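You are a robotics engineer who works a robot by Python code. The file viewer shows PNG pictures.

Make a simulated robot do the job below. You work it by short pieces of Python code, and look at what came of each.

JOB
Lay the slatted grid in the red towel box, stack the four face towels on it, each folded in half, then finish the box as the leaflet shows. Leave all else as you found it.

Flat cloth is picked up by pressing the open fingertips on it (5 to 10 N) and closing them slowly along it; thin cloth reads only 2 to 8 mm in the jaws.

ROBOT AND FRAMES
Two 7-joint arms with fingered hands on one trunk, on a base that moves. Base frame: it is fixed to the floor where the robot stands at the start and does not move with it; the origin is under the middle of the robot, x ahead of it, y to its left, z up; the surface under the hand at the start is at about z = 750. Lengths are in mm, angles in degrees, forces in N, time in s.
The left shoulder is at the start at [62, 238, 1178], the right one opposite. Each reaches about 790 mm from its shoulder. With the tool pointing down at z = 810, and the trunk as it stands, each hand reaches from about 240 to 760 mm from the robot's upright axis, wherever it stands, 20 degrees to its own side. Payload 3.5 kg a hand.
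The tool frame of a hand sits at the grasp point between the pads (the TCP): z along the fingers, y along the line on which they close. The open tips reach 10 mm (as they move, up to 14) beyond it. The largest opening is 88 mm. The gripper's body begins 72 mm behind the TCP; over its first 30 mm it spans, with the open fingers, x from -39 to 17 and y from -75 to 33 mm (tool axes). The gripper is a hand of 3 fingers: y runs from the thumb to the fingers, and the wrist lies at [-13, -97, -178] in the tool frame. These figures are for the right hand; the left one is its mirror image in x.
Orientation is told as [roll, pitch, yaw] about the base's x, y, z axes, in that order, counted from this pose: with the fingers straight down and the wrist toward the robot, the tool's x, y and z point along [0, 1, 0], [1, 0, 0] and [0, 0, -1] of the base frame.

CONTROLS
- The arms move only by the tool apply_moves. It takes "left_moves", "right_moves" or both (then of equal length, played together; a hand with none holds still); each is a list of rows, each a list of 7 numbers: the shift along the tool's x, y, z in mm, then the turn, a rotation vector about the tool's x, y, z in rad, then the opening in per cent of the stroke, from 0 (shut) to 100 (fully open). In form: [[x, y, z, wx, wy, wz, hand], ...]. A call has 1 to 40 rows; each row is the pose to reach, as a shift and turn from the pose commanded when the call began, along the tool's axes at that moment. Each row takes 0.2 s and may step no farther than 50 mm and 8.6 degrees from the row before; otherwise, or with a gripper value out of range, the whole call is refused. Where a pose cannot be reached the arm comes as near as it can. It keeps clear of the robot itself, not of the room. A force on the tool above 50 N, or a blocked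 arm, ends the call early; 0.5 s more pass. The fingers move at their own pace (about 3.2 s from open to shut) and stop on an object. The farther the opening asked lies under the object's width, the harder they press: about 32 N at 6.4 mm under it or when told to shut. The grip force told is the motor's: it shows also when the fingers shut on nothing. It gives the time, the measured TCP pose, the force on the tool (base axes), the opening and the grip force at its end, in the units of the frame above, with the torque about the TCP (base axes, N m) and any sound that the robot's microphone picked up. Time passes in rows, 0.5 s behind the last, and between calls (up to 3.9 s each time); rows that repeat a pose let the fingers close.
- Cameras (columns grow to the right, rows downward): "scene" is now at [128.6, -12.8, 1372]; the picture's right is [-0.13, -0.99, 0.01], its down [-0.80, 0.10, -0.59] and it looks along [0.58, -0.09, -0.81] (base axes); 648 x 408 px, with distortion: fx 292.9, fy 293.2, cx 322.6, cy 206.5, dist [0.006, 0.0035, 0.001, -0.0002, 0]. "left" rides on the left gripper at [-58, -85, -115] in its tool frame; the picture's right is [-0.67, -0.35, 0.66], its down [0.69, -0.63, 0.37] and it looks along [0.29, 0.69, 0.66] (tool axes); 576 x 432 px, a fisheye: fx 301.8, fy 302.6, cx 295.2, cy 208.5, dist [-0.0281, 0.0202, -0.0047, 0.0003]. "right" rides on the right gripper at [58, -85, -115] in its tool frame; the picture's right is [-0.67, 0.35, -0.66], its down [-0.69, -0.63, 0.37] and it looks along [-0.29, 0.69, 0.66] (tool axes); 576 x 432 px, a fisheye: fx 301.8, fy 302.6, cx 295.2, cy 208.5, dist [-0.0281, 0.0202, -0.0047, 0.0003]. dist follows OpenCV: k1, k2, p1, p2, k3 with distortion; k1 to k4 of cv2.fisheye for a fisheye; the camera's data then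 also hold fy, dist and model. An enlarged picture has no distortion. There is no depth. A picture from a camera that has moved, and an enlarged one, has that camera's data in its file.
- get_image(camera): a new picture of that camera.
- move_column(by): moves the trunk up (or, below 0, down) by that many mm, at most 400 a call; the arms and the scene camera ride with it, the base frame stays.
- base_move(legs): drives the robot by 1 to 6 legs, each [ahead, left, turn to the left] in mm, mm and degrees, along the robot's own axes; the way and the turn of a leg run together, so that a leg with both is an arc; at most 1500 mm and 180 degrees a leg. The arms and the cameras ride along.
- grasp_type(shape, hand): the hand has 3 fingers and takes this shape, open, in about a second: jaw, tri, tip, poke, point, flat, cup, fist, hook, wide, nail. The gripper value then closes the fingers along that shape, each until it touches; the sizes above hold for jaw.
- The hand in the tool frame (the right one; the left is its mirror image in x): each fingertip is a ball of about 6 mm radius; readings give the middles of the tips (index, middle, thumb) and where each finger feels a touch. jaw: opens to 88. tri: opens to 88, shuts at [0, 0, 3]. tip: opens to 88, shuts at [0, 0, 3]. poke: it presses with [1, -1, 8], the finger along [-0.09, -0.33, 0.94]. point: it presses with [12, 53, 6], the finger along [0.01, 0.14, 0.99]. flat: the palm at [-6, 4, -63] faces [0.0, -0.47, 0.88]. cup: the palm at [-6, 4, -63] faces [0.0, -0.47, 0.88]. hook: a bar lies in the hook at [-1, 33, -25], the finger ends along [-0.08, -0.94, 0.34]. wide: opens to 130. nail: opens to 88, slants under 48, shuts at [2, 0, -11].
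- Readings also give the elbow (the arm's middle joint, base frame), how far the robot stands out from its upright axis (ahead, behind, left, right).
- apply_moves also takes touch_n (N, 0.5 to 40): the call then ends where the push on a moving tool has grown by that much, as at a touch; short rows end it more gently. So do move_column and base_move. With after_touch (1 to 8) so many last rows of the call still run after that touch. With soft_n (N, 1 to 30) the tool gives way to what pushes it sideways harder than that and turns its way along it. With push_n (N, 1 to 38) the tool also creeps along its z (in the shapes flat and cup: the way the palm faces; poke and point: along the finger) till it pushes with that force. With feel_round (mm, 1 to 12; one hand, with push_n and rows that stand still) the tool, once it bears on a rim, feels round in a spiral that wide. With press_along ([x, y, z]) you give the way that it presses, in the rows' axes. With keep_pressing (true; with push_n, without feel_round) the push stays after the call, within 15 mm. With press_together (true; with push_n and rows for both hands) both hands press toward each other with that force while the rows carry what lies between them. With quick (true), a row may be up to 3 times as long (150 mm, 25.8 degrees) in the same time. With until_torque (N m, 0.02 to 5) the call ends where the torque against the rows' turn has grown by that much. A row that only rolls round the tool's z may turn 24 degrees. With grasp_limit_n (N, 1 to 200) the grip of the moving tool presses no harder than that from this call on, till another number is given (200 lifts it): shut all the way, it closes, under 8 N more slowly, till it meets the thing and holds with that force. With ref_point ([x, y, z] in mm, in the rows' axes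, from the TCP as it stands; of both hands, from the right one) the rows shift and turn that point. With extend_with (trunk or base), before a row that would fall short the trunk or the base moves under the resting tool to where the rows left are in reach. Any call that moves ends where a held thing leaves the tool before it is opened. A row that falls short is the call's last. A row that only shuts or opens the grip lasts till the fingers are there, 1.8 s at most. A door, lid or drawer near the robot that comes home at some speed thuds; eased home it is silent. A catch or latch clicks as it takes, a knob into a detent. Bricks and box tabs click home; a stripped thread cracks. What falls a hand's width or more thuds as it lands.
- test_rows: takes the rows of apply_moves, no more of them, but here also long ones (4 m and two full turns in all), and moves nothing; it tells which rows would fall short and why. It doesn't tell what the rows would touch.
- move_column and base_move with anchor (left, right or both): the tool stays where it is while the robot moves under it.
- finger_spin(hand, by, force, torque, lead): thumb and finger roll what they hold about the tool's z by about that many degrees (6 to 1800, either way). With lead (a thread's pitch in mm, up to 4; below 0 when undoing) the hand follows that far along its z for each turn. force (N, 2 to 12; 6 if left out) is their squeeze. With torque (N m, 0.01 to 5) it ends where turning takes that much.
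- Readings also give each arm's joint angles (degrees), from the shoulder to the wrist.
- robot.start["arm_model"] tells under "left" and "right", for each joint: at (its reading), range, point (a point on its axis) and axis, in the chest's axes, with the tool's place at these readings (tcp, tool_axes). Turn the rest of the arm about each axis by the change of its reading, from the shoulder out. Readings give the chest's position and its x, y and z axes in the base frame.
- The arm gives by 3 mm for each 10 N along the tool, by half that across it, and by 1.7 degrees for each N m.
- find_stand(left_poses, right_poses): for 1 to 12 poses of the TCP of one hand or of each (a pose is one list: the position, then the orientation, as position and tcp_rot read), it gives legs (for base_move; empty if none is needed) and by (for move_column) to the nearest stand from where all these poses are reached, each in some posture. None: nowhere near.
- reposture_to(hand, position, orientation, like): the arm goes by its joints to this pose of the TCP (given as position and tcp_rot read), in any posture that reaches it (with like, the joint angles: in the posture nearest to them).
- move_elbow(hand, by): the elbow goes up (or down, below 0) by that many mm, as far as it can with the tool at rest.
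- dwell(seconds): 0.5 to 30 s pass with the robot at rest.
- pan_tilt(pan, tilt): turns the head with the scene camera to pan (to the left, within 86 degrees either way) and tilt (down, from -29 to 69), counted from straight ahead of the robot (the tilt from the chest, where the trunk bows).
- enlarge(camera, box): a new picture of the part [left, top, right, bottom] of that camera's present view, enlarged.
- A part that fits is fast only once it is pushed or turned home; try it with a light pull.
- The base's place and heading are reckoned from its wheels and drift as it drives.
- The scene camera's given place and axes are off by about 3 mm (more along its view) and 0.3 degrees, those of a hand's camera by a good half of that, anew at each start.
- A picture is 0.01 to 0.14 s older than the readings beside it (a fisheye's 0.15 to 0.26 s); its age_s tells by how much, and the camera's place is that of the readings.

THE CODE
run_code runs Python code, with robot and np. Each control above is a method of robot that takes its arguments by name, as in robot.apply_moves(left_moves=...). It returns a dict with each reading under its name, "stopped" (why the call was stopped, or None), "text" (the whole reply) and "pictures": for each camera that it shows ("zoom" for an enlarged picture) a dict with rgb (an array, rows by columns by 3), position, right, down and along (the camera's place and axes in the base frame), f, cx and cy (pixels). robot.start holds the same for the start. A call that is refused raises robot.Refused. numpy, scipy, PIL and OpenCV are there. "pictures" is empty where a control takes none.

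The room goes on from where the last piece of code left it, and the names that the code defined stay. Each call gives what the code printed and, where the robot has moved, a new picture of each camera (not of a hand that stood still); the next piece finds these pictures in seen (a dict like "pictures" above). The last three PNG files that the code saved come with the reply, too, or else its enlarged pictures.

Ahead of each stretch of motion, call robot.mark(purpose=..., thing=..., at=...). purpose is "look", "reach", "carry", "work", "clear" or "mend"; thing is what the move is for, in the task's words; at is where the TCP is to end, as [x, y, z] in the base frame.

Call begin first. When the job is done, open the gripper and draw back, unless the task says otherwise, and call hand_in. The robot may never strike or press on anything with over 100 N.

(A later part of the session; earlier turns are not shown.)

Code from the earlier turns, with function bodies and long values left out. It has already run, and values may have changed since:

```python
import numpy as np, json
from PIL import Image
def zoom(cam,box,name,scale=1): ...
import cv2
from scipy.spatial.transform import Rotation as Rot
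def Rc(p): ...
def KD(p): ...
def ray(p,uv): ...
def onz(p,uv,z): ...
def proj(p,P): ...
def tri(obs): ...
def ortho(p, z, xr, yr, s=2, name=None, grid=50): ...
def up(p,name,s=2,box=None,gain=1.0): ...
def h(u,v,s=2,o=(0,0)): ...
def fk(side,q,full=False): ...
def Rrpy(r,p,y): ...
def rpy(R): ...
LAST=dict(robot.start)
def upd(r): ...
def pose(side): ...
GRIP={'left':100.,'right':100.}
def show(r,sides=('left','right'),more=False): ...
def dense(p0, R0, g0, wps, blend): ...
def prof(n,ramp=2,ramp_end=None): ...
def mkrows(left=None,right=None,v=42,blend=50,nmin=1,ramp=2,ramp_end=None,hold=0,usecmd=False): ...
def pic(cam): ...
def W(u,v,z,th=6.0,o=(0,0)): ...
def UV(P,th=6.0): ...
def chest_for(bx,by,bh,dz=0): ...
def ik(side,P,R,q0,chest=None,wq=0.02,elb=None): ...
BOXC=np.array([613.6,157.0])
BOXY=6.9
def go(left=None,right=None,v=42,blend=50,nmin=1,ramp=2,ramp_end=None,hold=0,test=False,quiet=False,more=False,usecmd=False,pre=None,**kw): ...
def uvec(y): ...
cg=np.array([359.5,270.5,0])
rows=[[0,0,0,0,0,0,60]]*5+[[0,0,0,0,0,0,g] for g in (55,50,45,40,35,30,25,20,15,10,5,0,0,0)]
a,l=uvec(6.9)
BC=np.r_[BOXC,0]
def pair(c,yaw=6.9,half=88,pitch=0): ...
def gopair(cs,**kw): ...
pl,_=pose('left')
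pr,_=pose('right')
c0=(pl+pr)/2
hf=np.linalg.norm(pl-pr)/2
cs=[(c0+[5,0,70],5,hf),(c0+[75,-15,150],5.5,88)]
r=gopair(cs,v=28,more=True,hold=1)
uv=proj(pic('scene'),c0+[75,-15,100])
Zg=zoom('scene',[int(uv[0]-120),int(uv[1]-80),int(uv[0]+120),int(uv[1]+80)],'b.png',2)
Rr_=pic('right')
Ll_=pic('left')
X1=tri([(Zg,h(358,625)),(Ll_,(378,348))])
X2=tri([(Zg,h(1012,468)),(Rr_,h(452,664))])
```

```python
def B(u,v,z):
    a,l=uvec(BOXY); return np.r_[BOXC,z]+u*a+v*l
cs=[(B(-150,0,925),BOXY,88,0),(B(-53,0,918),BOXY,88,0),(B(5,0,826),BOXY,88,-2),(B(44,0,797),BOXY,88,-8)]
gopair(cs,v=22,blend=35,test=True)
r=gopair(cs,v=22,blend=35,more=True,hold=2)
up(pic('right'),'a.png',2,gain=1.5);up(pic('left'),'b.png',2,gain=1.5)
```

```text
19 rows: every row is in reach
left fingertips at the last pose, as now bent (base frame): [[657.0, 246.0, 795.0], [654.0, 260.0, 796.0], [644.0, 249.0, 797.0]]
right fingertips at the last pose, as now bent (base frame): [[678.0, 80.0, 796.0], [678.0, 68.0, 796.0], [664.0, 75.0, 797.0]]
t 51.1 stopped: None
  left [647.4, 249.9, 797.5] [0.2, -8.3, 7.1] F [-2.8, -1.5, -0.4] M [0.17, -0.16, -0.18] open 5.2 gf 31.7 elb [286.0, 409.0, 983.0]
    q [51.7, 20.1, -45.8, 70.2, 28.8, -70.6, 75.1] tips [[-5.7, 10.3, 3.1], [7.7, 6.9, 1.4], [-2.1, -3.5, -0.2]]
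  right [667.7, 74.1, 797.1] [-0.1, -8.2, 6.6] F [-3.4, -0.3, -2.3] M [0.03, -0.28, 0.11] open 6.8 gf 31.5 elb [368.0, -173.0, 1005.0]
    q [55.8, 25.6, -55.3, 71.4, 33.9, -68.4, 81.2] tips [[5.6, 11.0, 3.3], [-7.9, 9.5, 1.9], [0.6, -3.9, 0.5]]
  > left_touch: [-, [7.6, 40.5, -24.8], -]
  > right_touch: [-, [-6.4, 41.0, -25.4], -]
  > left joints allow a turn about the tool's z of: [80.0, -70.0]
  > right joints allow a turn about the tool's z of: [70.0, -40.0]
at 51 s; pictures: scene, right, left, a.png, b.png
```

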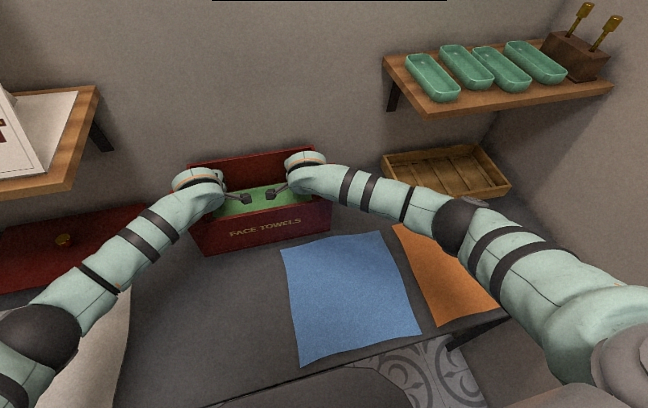

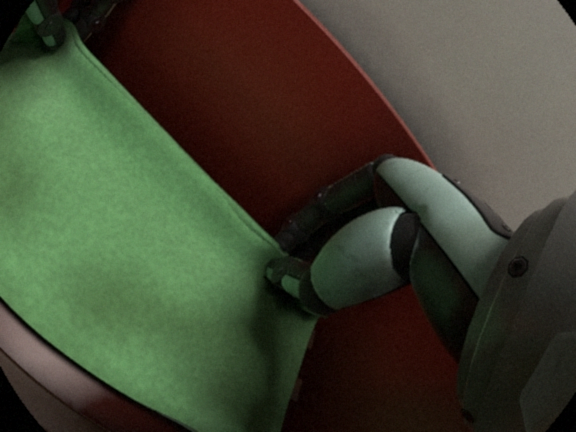

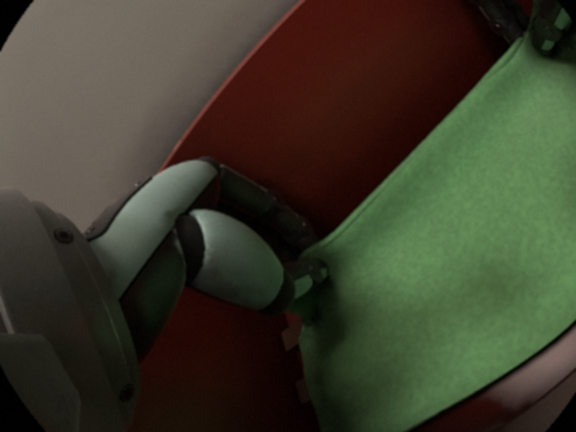

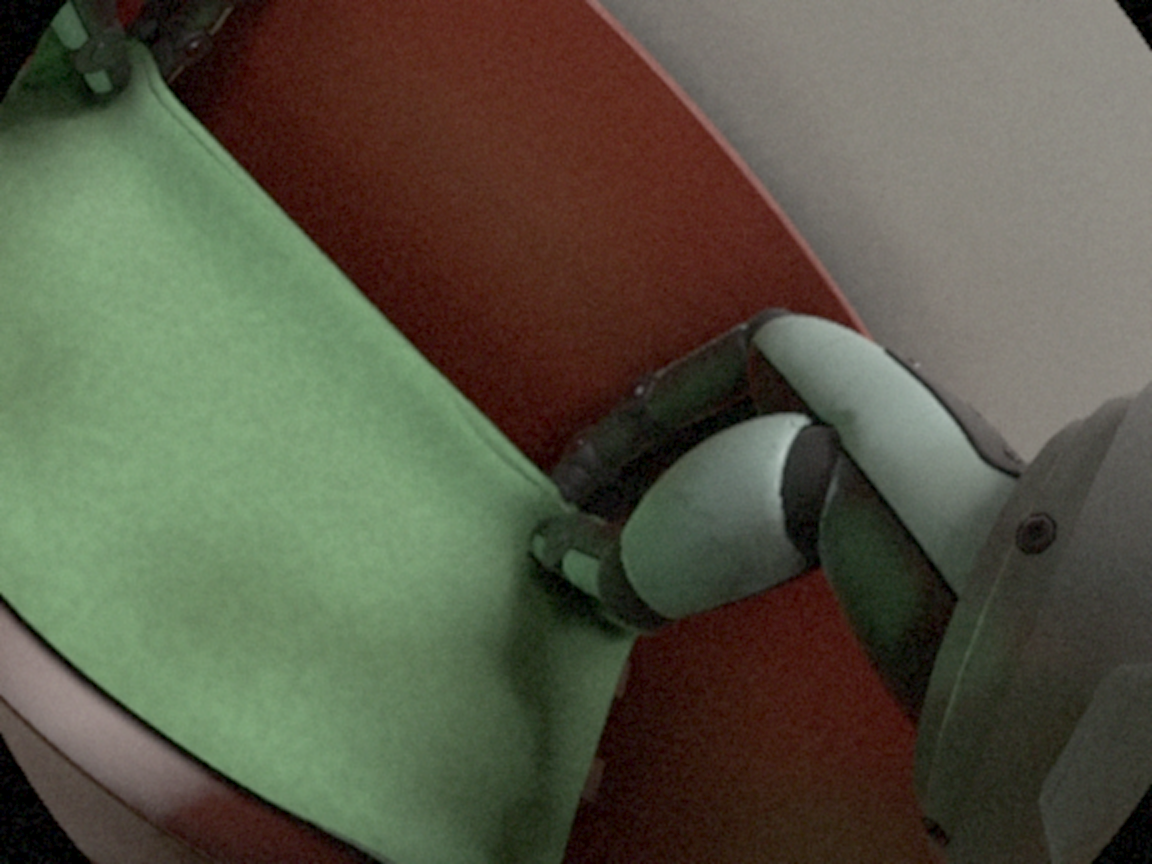

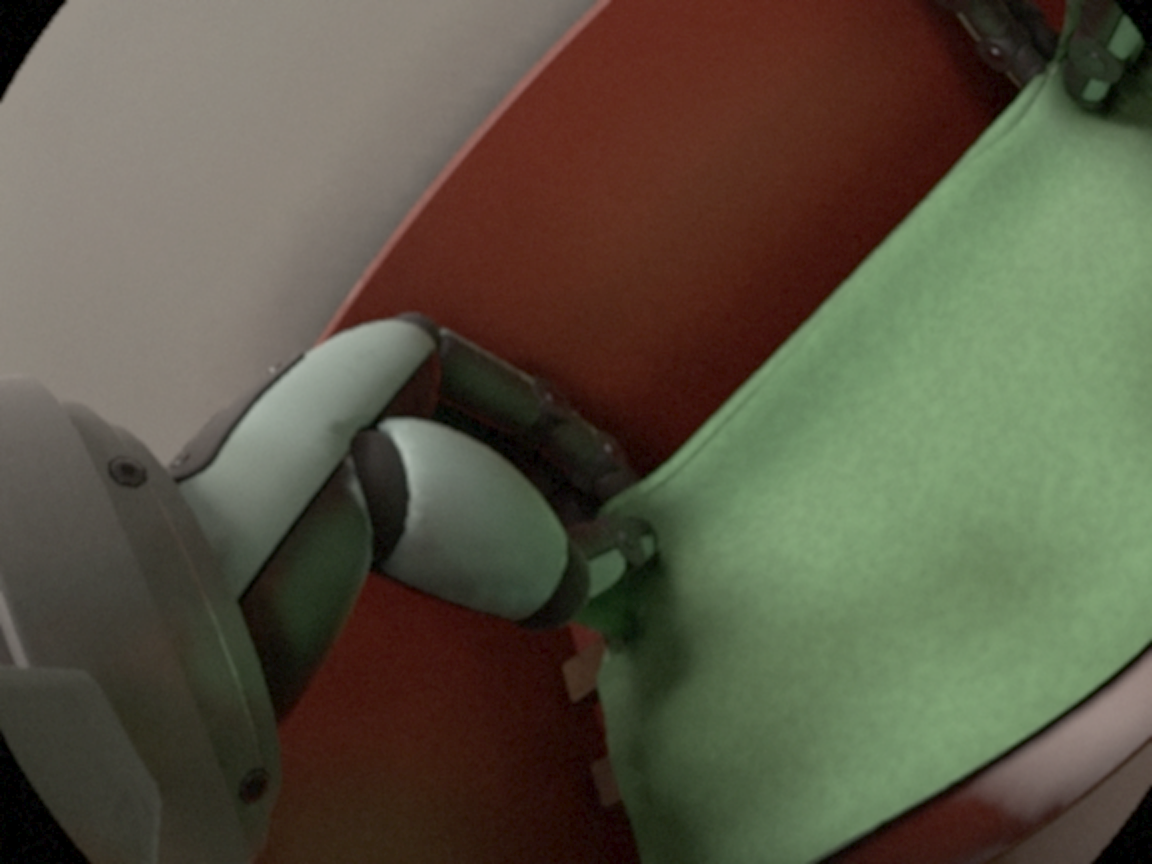

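```python
def orthoB(p,z,name=None,s=3,ur=(-110,110),vr=(-190,190),gain=1.4,grid=20):
    us=np.arange(ur[1],ur[0],-1/s); vs=np.arange(vr[1],vr[0],-1/s)
    U,V=np.meshgrid(us,vs,indexing='ij');a,l=uvec(BOXY)
    P=np.r_[BOXC,z]+U.reshape(-1,1)*a+V.reshape(-1,1)*l
    uv=proj(p,P).astype(np.float32)
    im=cv2.remap(np.ascontiguousarray(p['rgb']),uv[:,0].reshape(U.shape),uv[:,1].reshape(U.shape),cv2.INTER_CUBIC)
    im=(255*(im/255.)**(1/gain)).astype(np.uint8)
    if grid:
        ov=im.copy()
        for x in range(int(np.ceil(ur[0]/grid)*grid),int(ur[1])+1,grid):
            r=int(round((ur[1]-x)*s)); cv2.line(ov,(0,r),(im.shape[1],r),(255,255,0),1)
            for I in(im,ov): cv2.putText(I,str(x),(2,r-2),0,0.4,(255,255,255),1)
        for y in range(int(np.ceil(vr[0]/grid)*grid),int(vr[1])+1,grid):
            c=int(round((vr[1]-y)*s)); cv2.line(ov,(c,0),(c,im.shape[0]),(255,255,0),1)
            for I in(im,ov): cv2.putText(I,str(y),(c+2,12),0,0.4,(255,255,255),1)
        im=cv2.addWeighted(im,0.8,ov,0.2,0)
    if name: Image.fromarray(im).save(name)
    return im
Ra,La=pic('right'),pic('left')
Image.fromarray(np.vstack([orthoB(Ra,786,s=2.5),orthoB(La,786,s=2.5)])).save('a.png')
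```

```text
at 51 s; pictures: a.png
```

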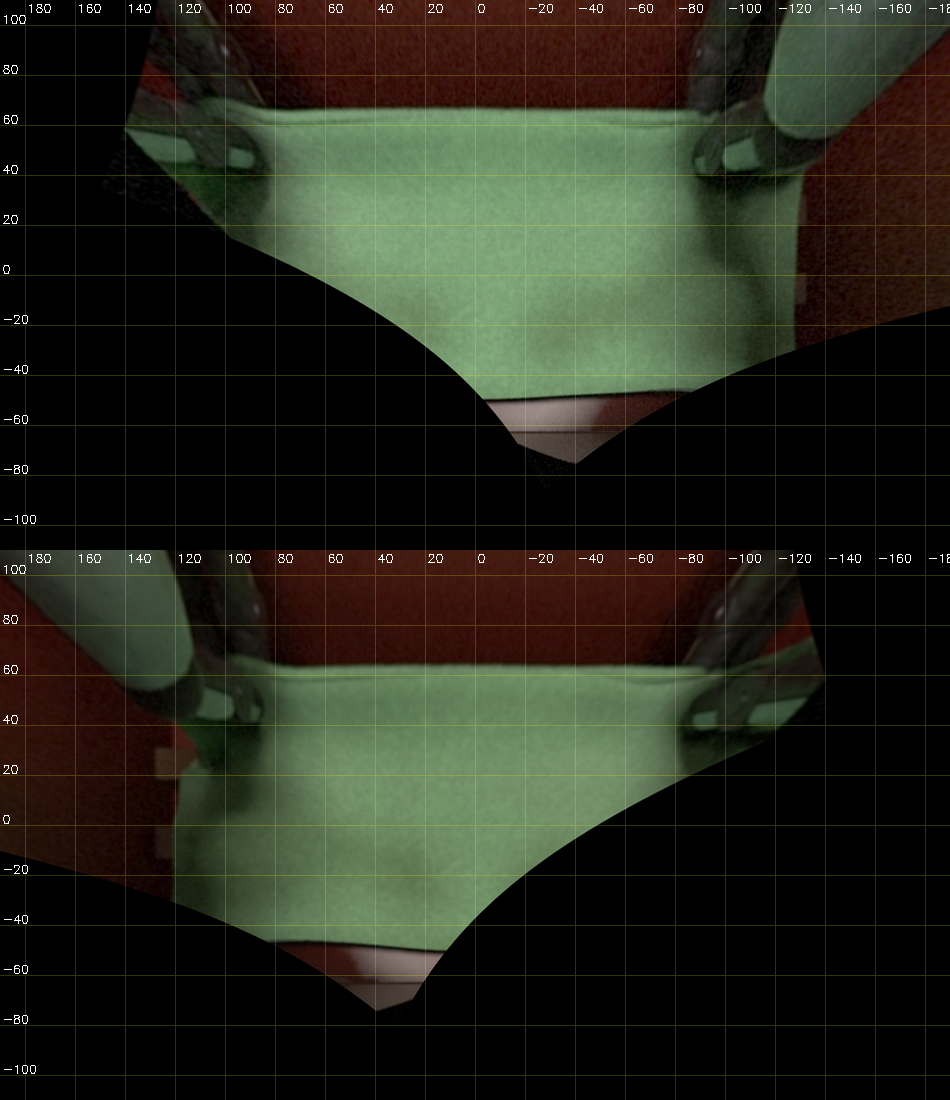

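```python
robot.mark(purpose='clear',thing='green face towel',at=list(B(30,-88,900)))
def rowsfor(side,seq):
    p0,R0=pose(side);out=[]
    for P,R,g in seq: out.append(np.r_[(np.array(P)-p0)@R0,Rot.from_matrix(R0.T@R).as_rotvec(),g].round(4).tolist())
    return out
def pairrows(seq,half=88,**kw):
    L=[];Rr=[]
    for u,z,pt,g in seq:
        x,y=pair(B(u,0,z),BOXY,half,pt);L.append(x+(g,));Rr.append(y+(g,))
    r=upd(robot.apply_moves(left_moves=rowsfor('left',L),right_moves=rowsfor('right',Rr),**kw));GRIP.update(left=seq[-1][3],right=seq[-1][3]);return r
seq=[(41,797,-8,6),(38,797,-8,13),(35,797,-8,20),(34,798,-8,24),(34,804,-8,24),(34,815,-8,24),(34,833,-8,24),(33,858,-7,24),(31,882,-5,24),(28,898,-3,24),(26,905,-2,24),(26,905,-2,24)]
r=pairrows(seq);show(r,more=True)
Ra,La=pic('right'),pic('left')
Image.fromarray(np.vstack([orthoB(Ra,786,s=2.5),orthoB(La,786,s=2.5)])).save('a.png')
uv=proj(pic('scene'),[613,157,860]);Zb=zoom('scene',[int(uv[0]-90),int(uv[1]-55),int(uv[0]+90),int(uv[1]+55)],'b.png',2);up(Zb,'b.png',2,gain=1.4)
```

```text
t 54.0 stopped: None
  left [629.1, 248.1, 904.7] [-0.1, -1.9, 7.0] F [-0.8, 0.1, -1.5] M [0.34, -0.1, -0.22] open 22.0 gf 0.0 elb [305.0, 423.0, 1012.0]
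    q [56.8, 23.5, -37.3, 84.4, 50.5, -98.0, 77.8] tips [[-5.5, 15.9, 2.5], [9.7, 16.7, 3.9], [-0.3, -16.4, 2.6]]
  right [651.2, 73.2, 905.0] [0.1, -1.8, 7.1] F [0.9, 0.5, -3.0] M [0.0, 0.0, -0.06] open 21.8 gf 0.1 elb [389.0, -190.0, 1046.0]
    q [62.0, 31.1, -47.9, 85.0, 56.9, -92.0, 82.5] tips [[4.8, 17.8, 3.9], [-8.5, 17.4, 3.5], [-0.1, -17.3, 2.4]]
  > left joints allow a turn about the tool's z of: [100.0, -90.0]
  > right joints allow a turn about the tool's z of: [90.0, -100.0]
at 54 s; pictures: scene, right, left, a.png, b.png
```

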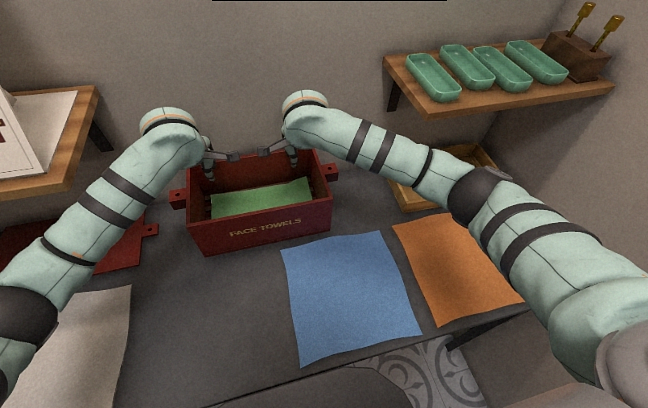

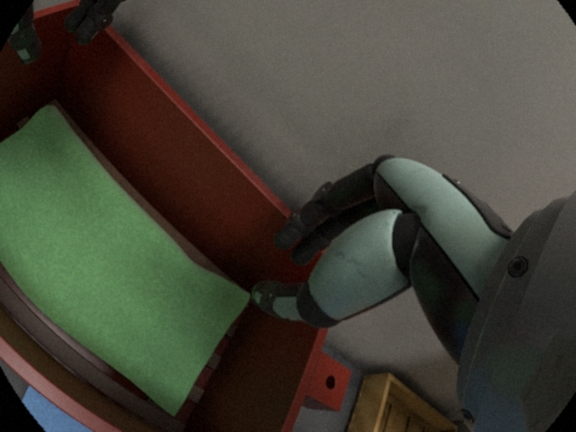

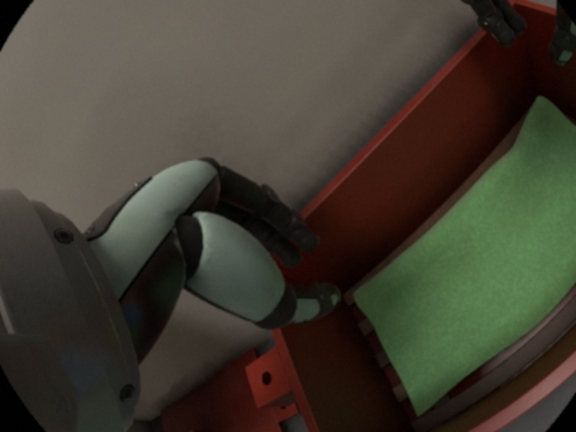

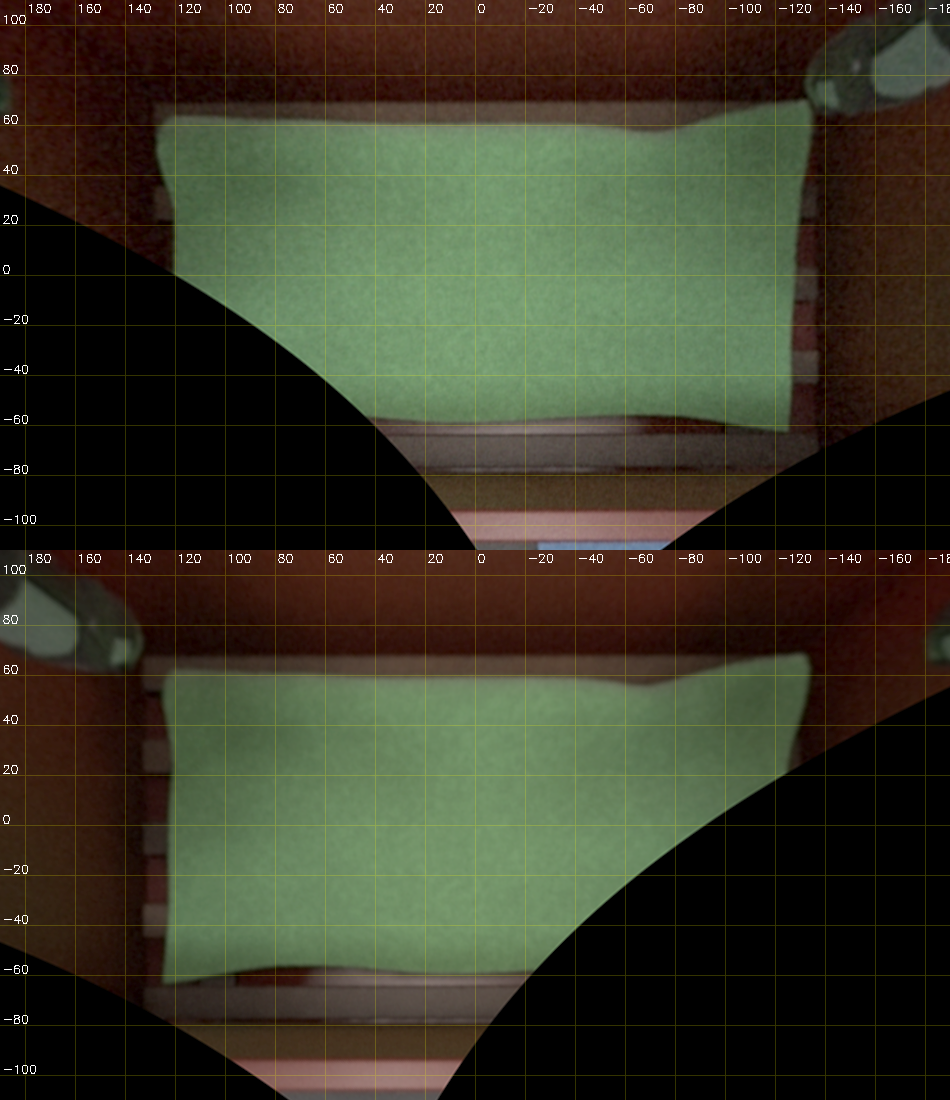

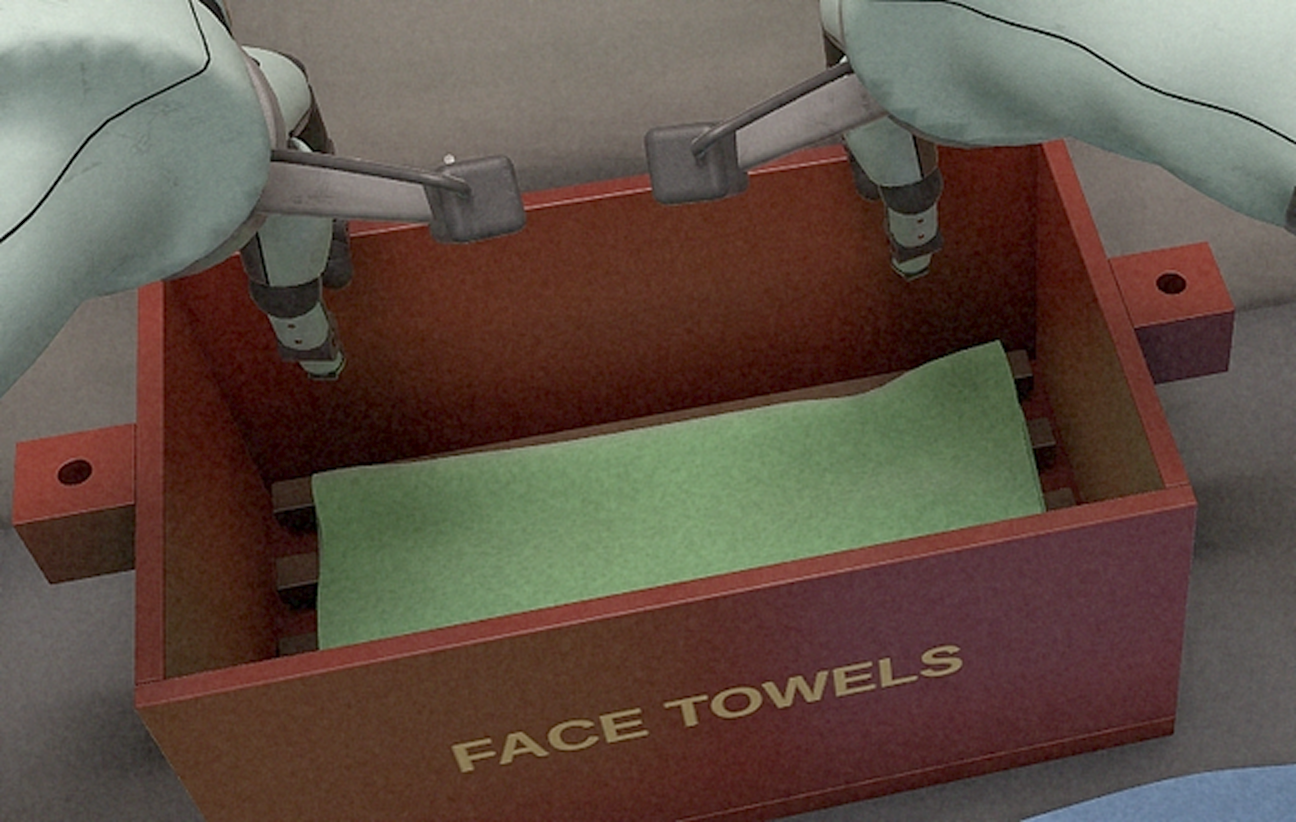

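```python
def Binv(P):
    a,l=uvec(BOXY);d=np.array(P,float)-np.r_[BOXC,0];return np.stack([d@a,d@l,d[...,2]],-1)
X=tri([(Zb,h(313,475)),(La,(354,291)),(Ra,(51,104))]);print(Binv(X[0]),X[1])
X=tri([(Zb,h(1000,341)),(La,(541,96)),(Ra,(250,294))]);print(Binv(X[0]),X[1])
def towel(p,guess,name=None,z=753,s=2,tol=14):
    xr=(guess[0]-170,guess[0]+170);yr=(guess[1]-170,guess[1]+170)
    raw=ortho(p,z,xr,yr,s,grid=0)
    f=cv2.GaussianBlur(raw,(0,0),1.5).astype(float)+1;ch=f/f.sum(2,keepdims=True)
    c=np.median(ch[300:380,300:380].reshape(-1,3),0);d=np.linalg.norm(ch-c,axis=2)*100
    lum=f.sum(2);l0=np.median(lum[300:380,300:380])
    m=((d<tol*0.5)&(lum>0.62*l0)).astype(np.uint8);m=cv2.morphologyEx(m,cv2.MORPH_OPEN,np.ones((5,5)))
    n,lab=cv2.connectedComponents(m);m=(lab==lab[340,340]).astype(np.uint8)
    cn=max(cv2.findContours(m,cv2.RETR_EXTERNAL,cv2.CHAIN_APPROX_NONE)[0],key=len)[:,0,:]
    XY=np.c_[xr[1]-cn[:,1]/s,yr[1]-cn[:,0]/s];c=XY.mean(0)
    cs=[XY[np.argmax((XY-c)@np.array(d))] for d in((1,1),(1,-1),(-1,-1),(-1,1))]
    im=raw.copy();cv2.drawContours(im,[cn[:,None,:]],-1,(255,255,0),1)
    if name: Image.fromarray(im).save(name)
    M=cv2.moments(m);cen=np.array([xr[1]-M['m01']/M['m00']/s,yr[1]-M['m10']/M['m00']/s])
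    cs=np.array(cs);d=(cs[0]+cs[3]-cs[1]-cs[2])/2;e=(cs[0]+cs[1]-cs[2]-cs[3])/2
    print('corners',cs.tolist(),'mean',cs.mean(0),'centroid',cen,'yaw',np.degrees(np.arctan2(-d[0],d[1])).round(1),np.degrees(np.arctan2(e[1],e[0])).round(1),'size',np.linalg.norm(d).round(1),np.linalg.norm(e).round(1))
    return cs,cen,XY
Zq=zoom('scene',[240,215,470,380],'b.png',1)
cs_,cen,XY=towel(Zq,(389,-14),'a.png')
```

```text
[ 56.2 117.3 796.1] [1.0, 1.0, 0.9]
[  63.7 -128.5  792.7] [0.8, 1.7, 2.3]
corners [[502.5, 120.5], [526.5, -127.0], [276.0, -149.5], [252.0, 97.5]] mean [389.2 -14.6] centroid [393.6 -16.9] yaw 5.5 5.2 size 248.4 251.5
at 54 s; pictures: b.png, a.png
```

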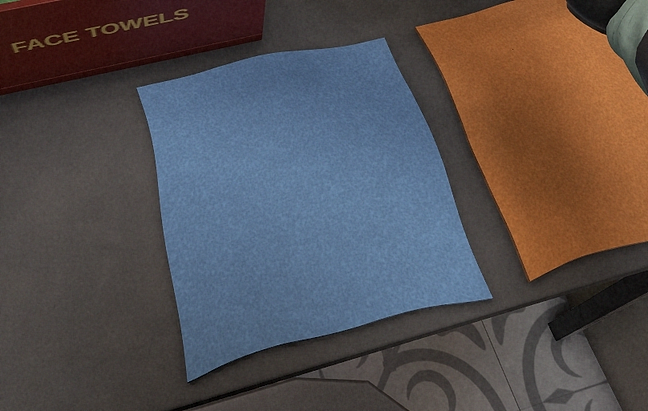

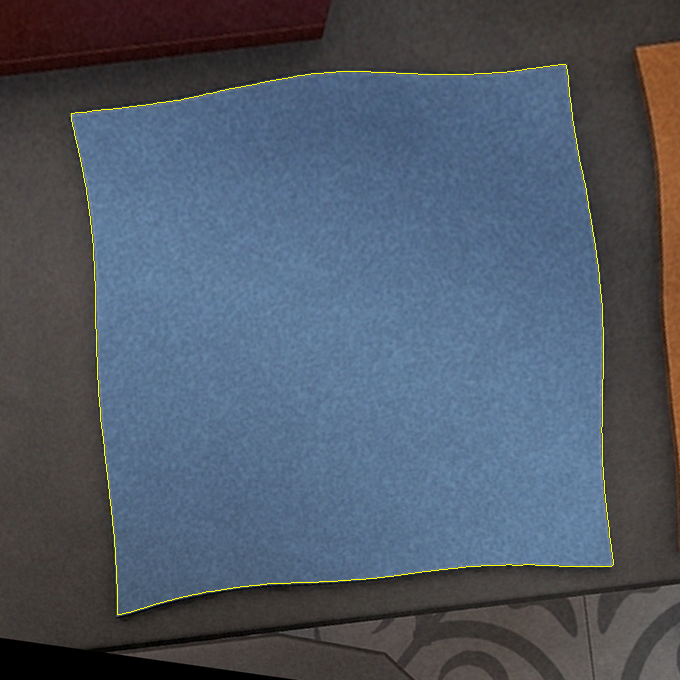

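```python
def reach_towel(c,yaw,name,via):
    robot.mark(purpose='reach',thing=name,at=list(pair(np.r_[c,762],yaw)[1][0]))
    cs=via+[(np.r_[c,815],yaw,88,0,60),(np.r_[c,767],yaw,88,0,60)]
    return cs
def pinch(name):
    robot.mark(purpose='work',thing=name,at=list(pose('right')[0]-[0,0,6]))
    rows=[[0,0,0,0,0,0,60]]*3+[[0,0,0,0,0,0,g] for g in (55,50,45,40,35,30,25,20,15,10,5,0,0)]
    r=upd(robot.apply_moves(left_moves=rows,right_moves=rows,push_n=7));GRIP.update(left=0,right=0);show(r);return r
cb=np.array([391.5,-16.5])
cs=reach_towel(cb,5.4,'blue face towel',[(B(-160,-95,905),6,88,0,55)])
gopair(cs,test=True)
r=gopair(cs,v=40,blend=45,more=True)
if r['stopped'] is None and np.linalg.norm((pose('left')[0]+pose('right')[0])[:2]/2-cb)<3: pinch('blue face towel')
Zq=zoom('scene',[240,215,470,380],'b.png',2)
```

```text
12 rows: every row is in reach
left fingertips at the last pose, as now bent (base frame): [[400.0, 68.0, 764.0], [399.0, 83.0, 764.0], [366.0, 70.0, 765.0]]
right fingertips at the last pose, as now bent (base frame): [[416.0, -98.0, 762.0], [417.0, -112.0, 763.0], [382.0, -106.0, 764.0]]
t 57.6 stopped: None
  left [383.1, 71.9, 766.8] [-0.1, -0.1, 5.5] F [-0.9, -0.7, 0.4] M [0.16, 0.03, 0.04] open 51.6 gf 0.0 elb [236.0, 360.0, 927.0]
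    q [41.9, 10.2, -74.2, 103.1, 38.7, -118.6, 124.7] tips [[-5.6, 32.4, 3.6], [10.5, 32.4, 4.5], [-0.4, -33.1, 2.2]]
  right [399.2, -104.6, 766.5] [0.2, 0.0, 5.3] F [1.0, -0.1, -3.2] M [0.08, -0.08, 0.22] open 52.0 gf 0.1 elb [193.0, -384.0, 1011.0]
    q [13.8, 61.9, -51.2, 131.1, 27.3, -80.9, 98.5] tips [[5.8, 32.4, 3.9], [-9.2, 32.5, 3.6], [0.2, -33.7, 2.3]]
  > left joints allow a turn about the tool's z of: [90.0, -30.0]
  > right joints allow a turn about the tool's z of: [80.0, -60.0]
t 65.7 stopped: None
  left [383.8, 73.0, 760.9] [0.0, -0.2, 5.5] F [-1.3, 3.0, 7.1] M [0.37, -0.24, -0.04] open 5.2 gf 32.2 elb [236.1, 359.0, 927.0]
  right [401.0, -103.8, 761.7] [0.1, -0.4, 5.3] F [4.2, -2.0, 4.7] M [0.33, -0.17, 0.16] open 10.0 gf 32.2 elb [192.0, -382.0, 1008.0]
  > left joints allow a turn about the tool's z of: [150.0, -30.0]
  > right joints allow a turn about the tool's z of: [80.0, -60.0]
at 66 s; pictures: scene, right, left, b.png
```

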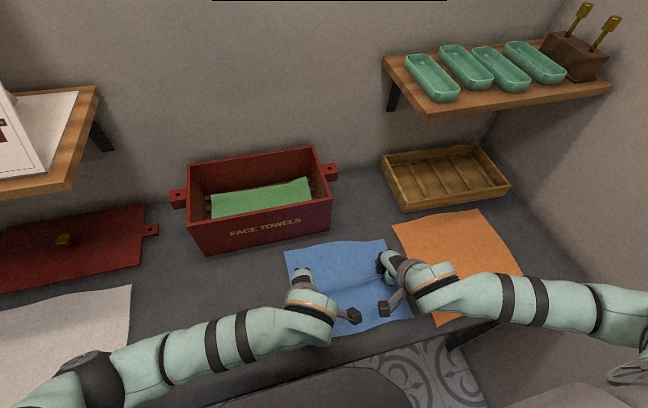

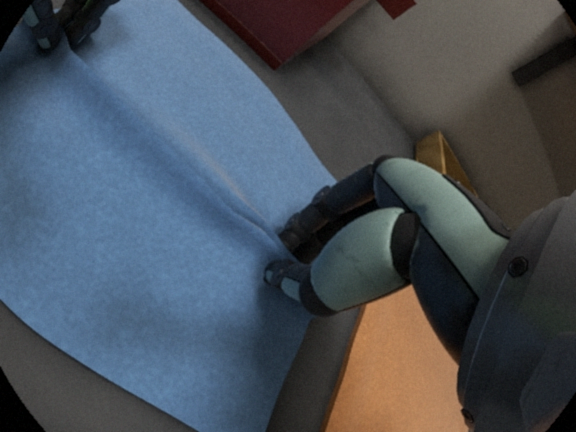

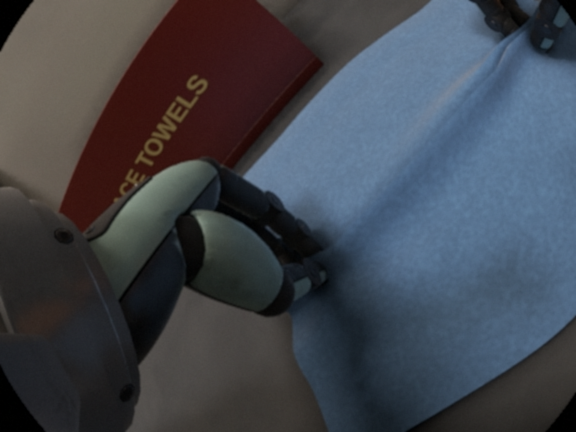

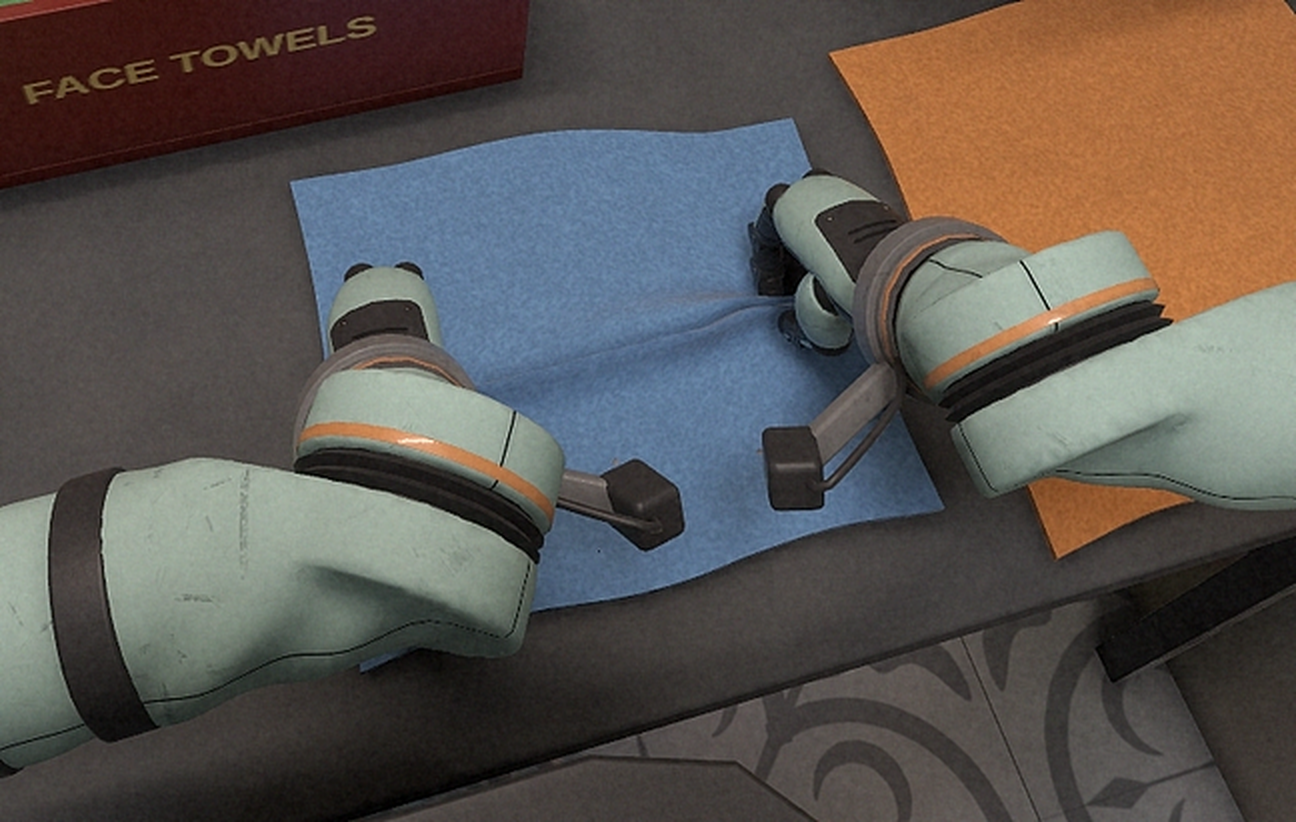

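```python
ortho(Zq,753,(230,550),(-190,160),2.2,'a.png')
zl=zoom('left',[250,200,400,330],'b.png',1.5);up(zl,'b.png',1.5,gain=1.5)
zr=zoom('right',[0,0,150,110],'c.png',1.5);up(zr,'c.png',1.5,gain=1.5)
print(LAST['left_fingertips'],LAST['right_fingertips'])
```

```text
[[-5.1, 8.3, 1.3], [9.2, 5.0, 0.6], [-1.6, -4.5, -0.2]] [[4.1, 12.2, 2.4], [-8.2, 12.2, 1.3], [1.3, -4.3, -0.1]]
at 66 s; pictures: a.png, b.png, c.png
```

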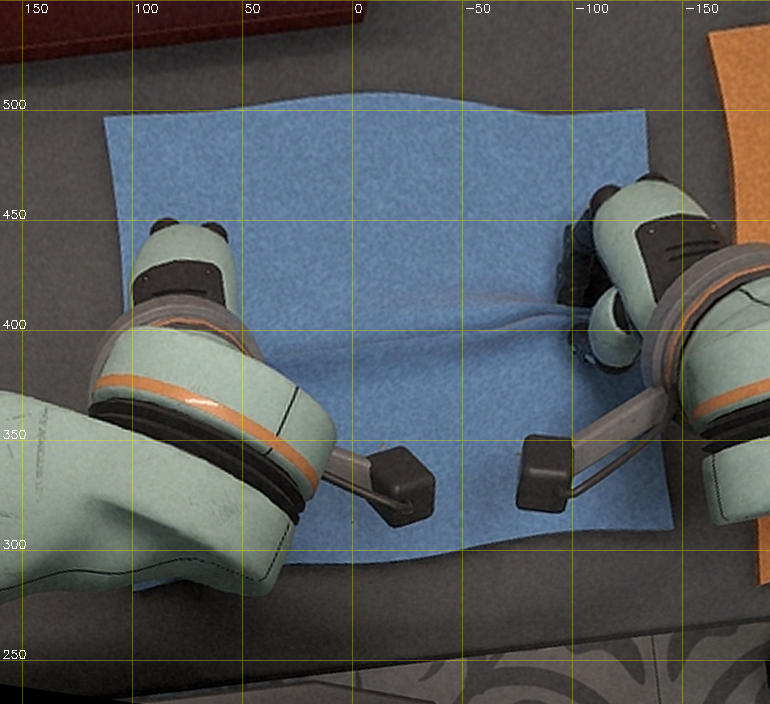

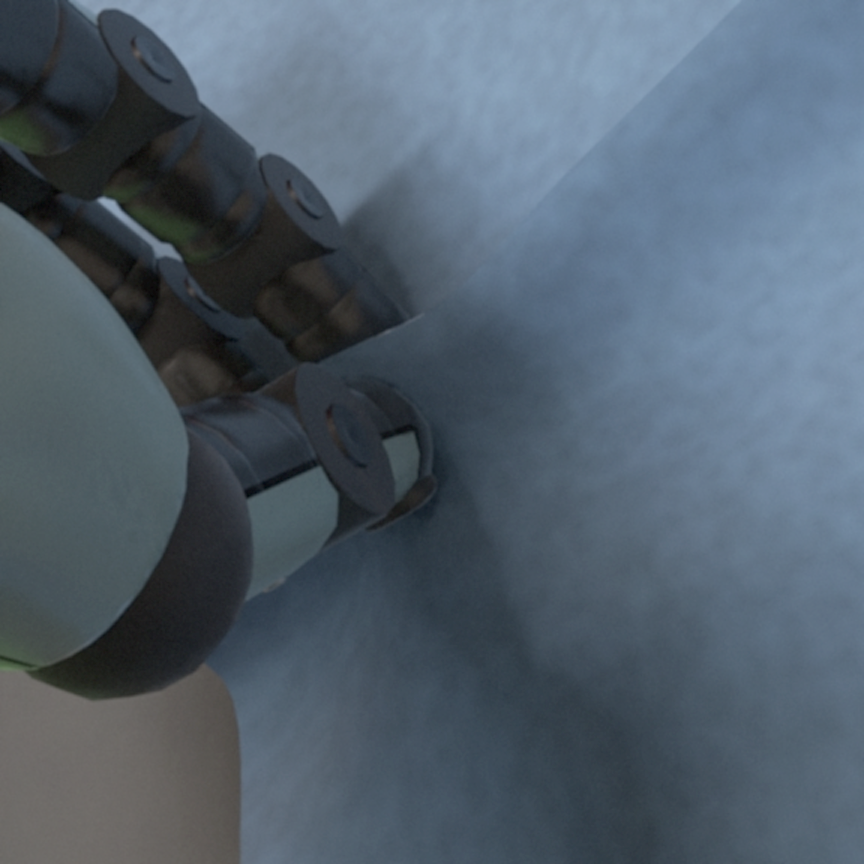

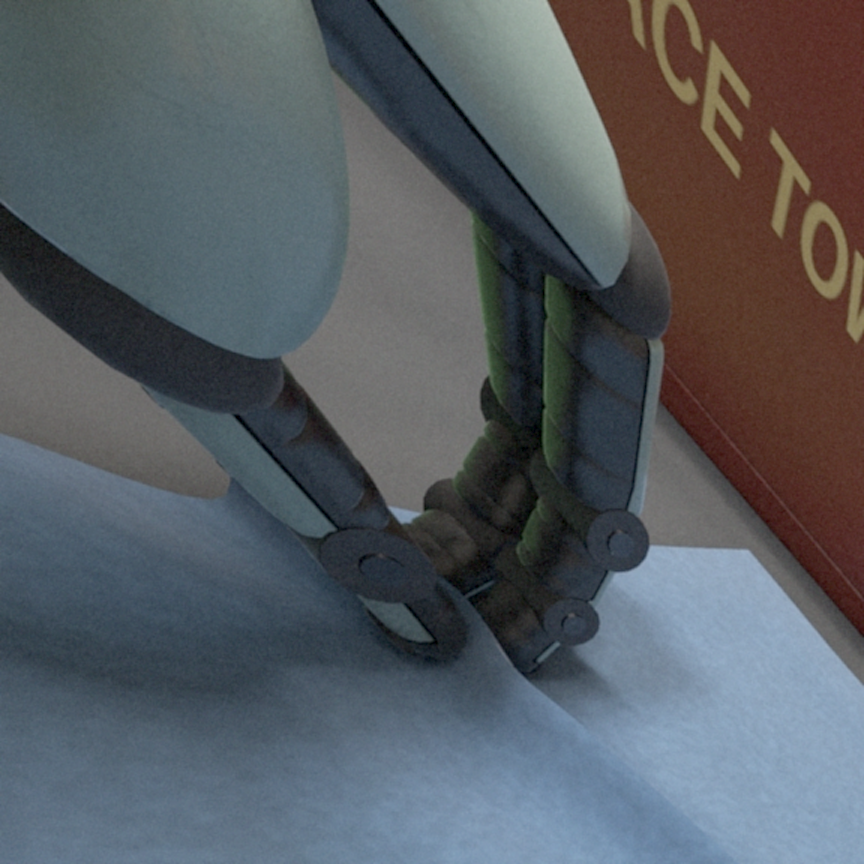

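```python
pl,_=pose('left');pr,_=pose('right');c0=(pl+pr)/2;hf=np.linalg.norm(pl-pr)/2;print(c0,hf)
robot.mark(purpose='carry',thing='blue face towel',at=list(B(35,-88,806)))
cs=[(c0+[8,0,75],5.4,hf),(B(-175,-95,918),6.2,88.5),(B(-150,0,925),BOXY,88.5)]
gopair(cs,v=28,test=True)
r=gopair(cs,v=28,more=True,ramp=3)
up(pic('right'),'a.png',1.5,gain=1.2);up(pic('left'),'b.png',1.5,gain=1.2)
```

```text
[392.4 -15.4 761.3] 88.8182413696646
12 rows: every row is in reach
left fingertips at the last pose, as now bent (base frame): [[463.0, 222.0, 920.0], [458.0, 233.0, 921.0], [450.0, 224.0, 921.0]]
right fingertips at the last pose, as now bent (base frame): [[485.0, 56.0, 918.0], [487.0, 44.0, 919.0], [469.0, 51.0, 921.0]]
t 69.4 stopped: None
  left [454.5, 225.9, 921.4] [0.1, 0.2, 6.8] F [0.4, -0.1, -0.6] M [0.44, 0.02, 0.02] open 0.0 gf 31.8 elb [243.0, 450.0, 960.0]
    q [41.7, 26.5, -39.6, 125.3, 68.3, -138.6, 111.5] tips [[-5.0, 8.0, 3.6], [11.5, 3.6, 1.7], [-1.8, -4.0, 1.2]]
  right [474.8, 51.9, 921.2] [-0.2, 0.3, 6.8] F [-1.5, 0.1, -1.4] M [-0.05, -0.19, 0.1] open 6.0 gf 32.0 elb [355.0, -246.0, 1020.0]
    q [51.5, 39.2, -50.7, 126.8, 72.4, -127.2, 118.7] tips [[4.9, 11.0, 2.5], [-9.9, 10.0, 2.6], [-0.6, -4.6, 1.0]]
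  > left joints allow a turn about the tool's z of: [320.0, -10.0]
  > right joints allow a turn about the tool's z of: [20.0, -320.0]
at 70 s; pictures: scene, right, left, a.png, b.png
```

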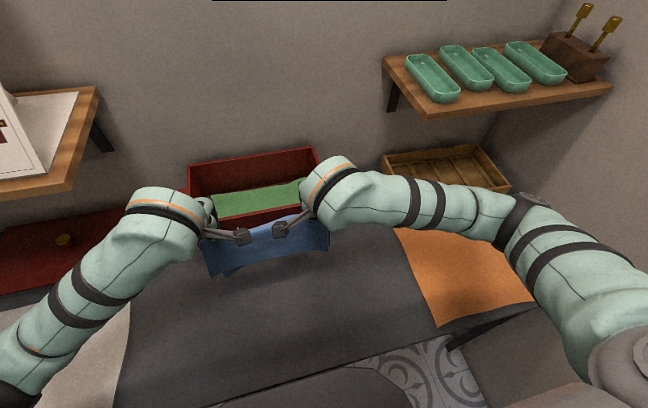

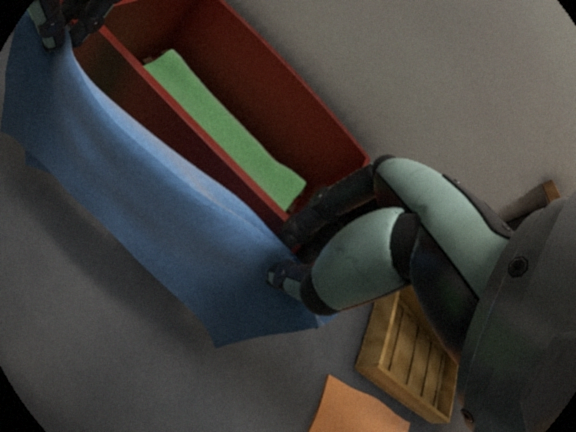

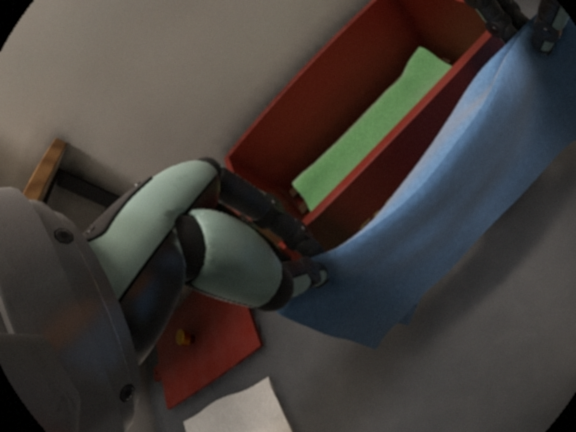

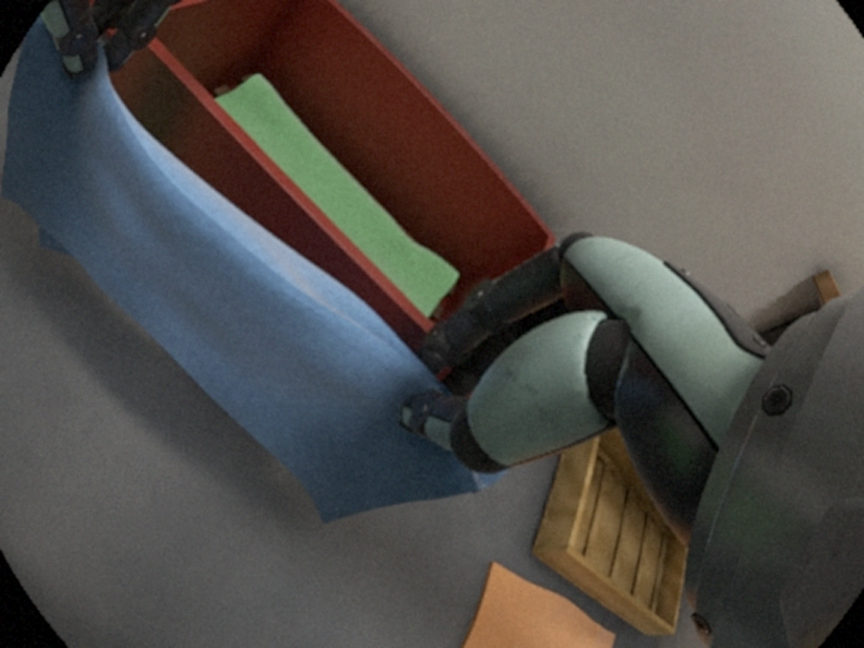

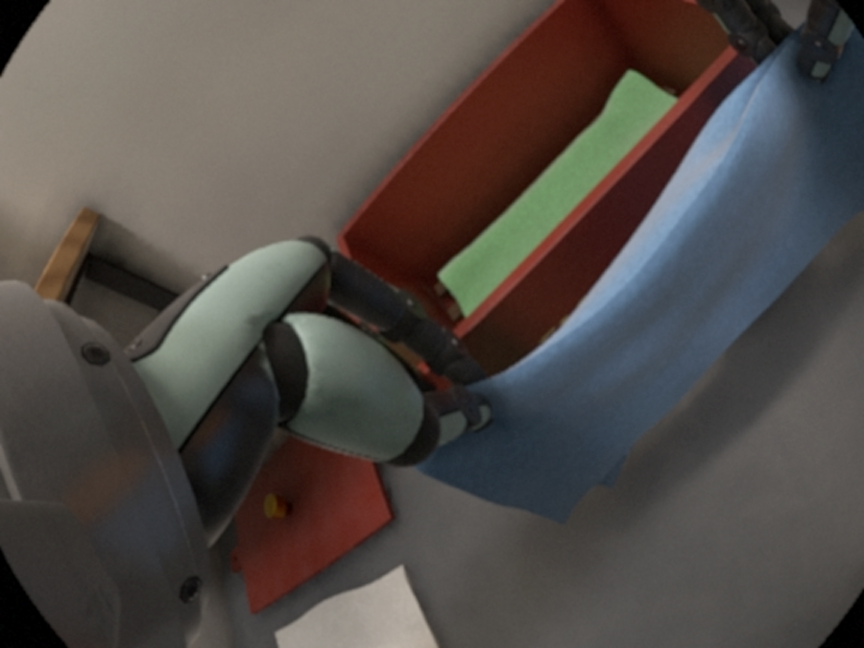

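```python
Ra,La=pic('right'),pic('left')
Zq=zoom('scene',[180,195,350,300],'a.png',2);up(Zq,'a.png',2,gain=1.5)
for nm,a_,b_ in(('near L',(563,522),(3,195)),('far L',(612,487),(42,247))):
    X=tri([(La,h(*a_,1.5)),(Ra,h(*b_,1.5))]);print(nm,Binv(X[0]),X[1])
```

```text
near L [-174.2  126.9  806. ] [0.6, 0.6]
far L [-163.1  104.7  764.1] [1.4, 1.4]
at 70 s; pictures: a.png
```

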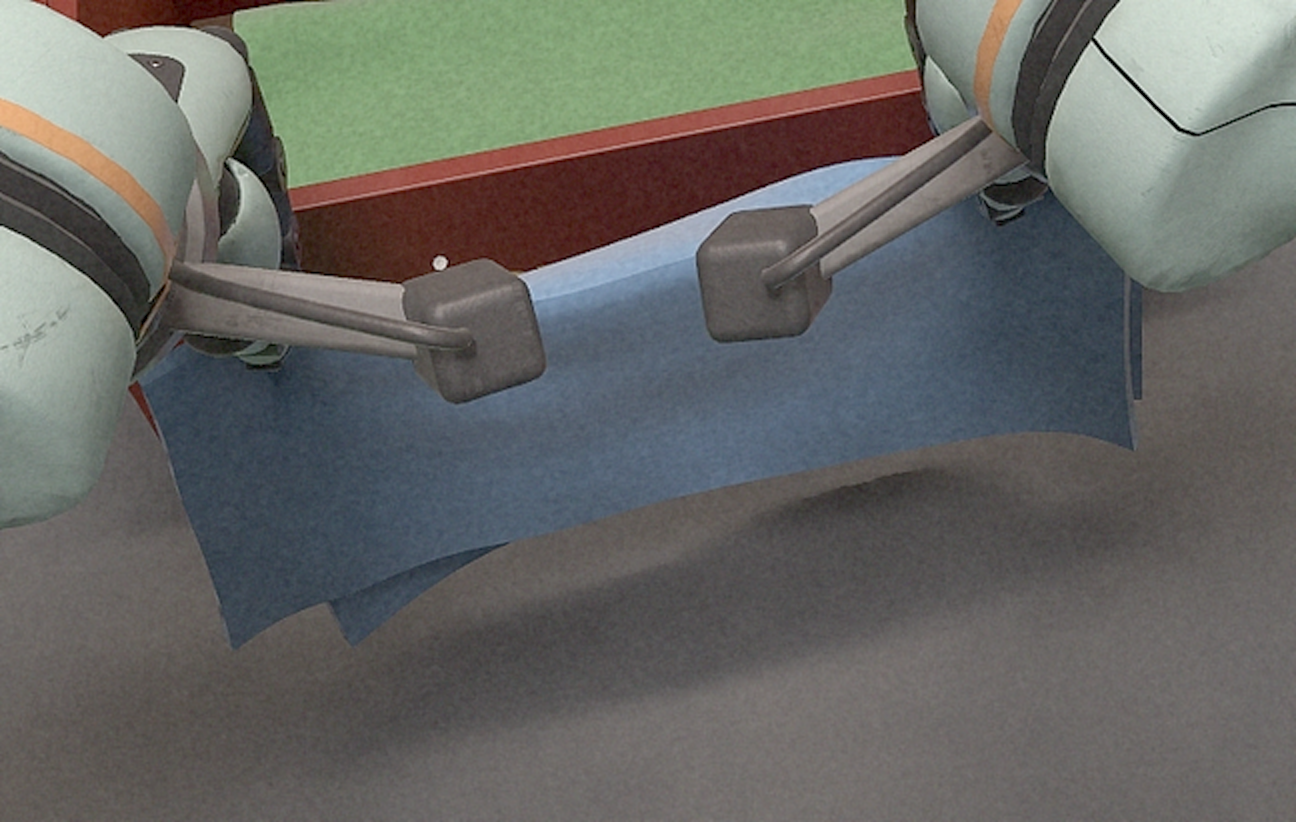

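```python
zl=zoom('left',[340,280,440,370],'a.png',1.2);up(zl,'a.png',1,gain=1.6)
zr=zoom('right',[0,100,90,190],'b.png',1.2);up(zr,'b.png',1,gain=1.6)
zr2=zoom('right',[190,250,360,370],'c.png',1.2);up(zr2,'c.png',1.5,gain=1.6)
for nm,a_,b_,c_ in(('near L',(563,522),(3,195),(235,649)),('far L',(612,487),(42,247),(351,646))):
    X=tri([(La,h(*a_,1.5)),(Ra,h(*b_,1.5)),(Zq,h(*c_))]);print(nm,Binv(X[0]),X[1])
    X=tri([(La,h(*a_,1.5)),(Zq,h(*c_))]);print(nm,Binv(X[0]),X[1])
X=tri([(Ra,h(324,522,1.5)),(Zq,h(1135,450))]);print('near R',Binv(X[0]),X[1])
print([Binv(onz(Zq,h(1141,399),z)) for z in (790,800,810,820)])
```

```text
near L [-175.9  123.4  811.5] [1.2, 0.9, 1.0]
near L [-177.7  122.3  815.1] [0.8, 0.8]
far L [-165.2  101.   773.4] [2.0, 1.3, 0.7]
far L [-169.7   98.8  784.2] [0.3, 0.3]
near R [-179.8 -122.2  816.4] [1.6, 1.6]
[array([-152.3, -132.4,  790. ]), array([-157.5, -130.4,  800. ]), array([-162.7, -128.3,  810. ]), array([-168. , -126.3,  820. ])]
at 70 s; pictures: a.png, b.png, c.png
```

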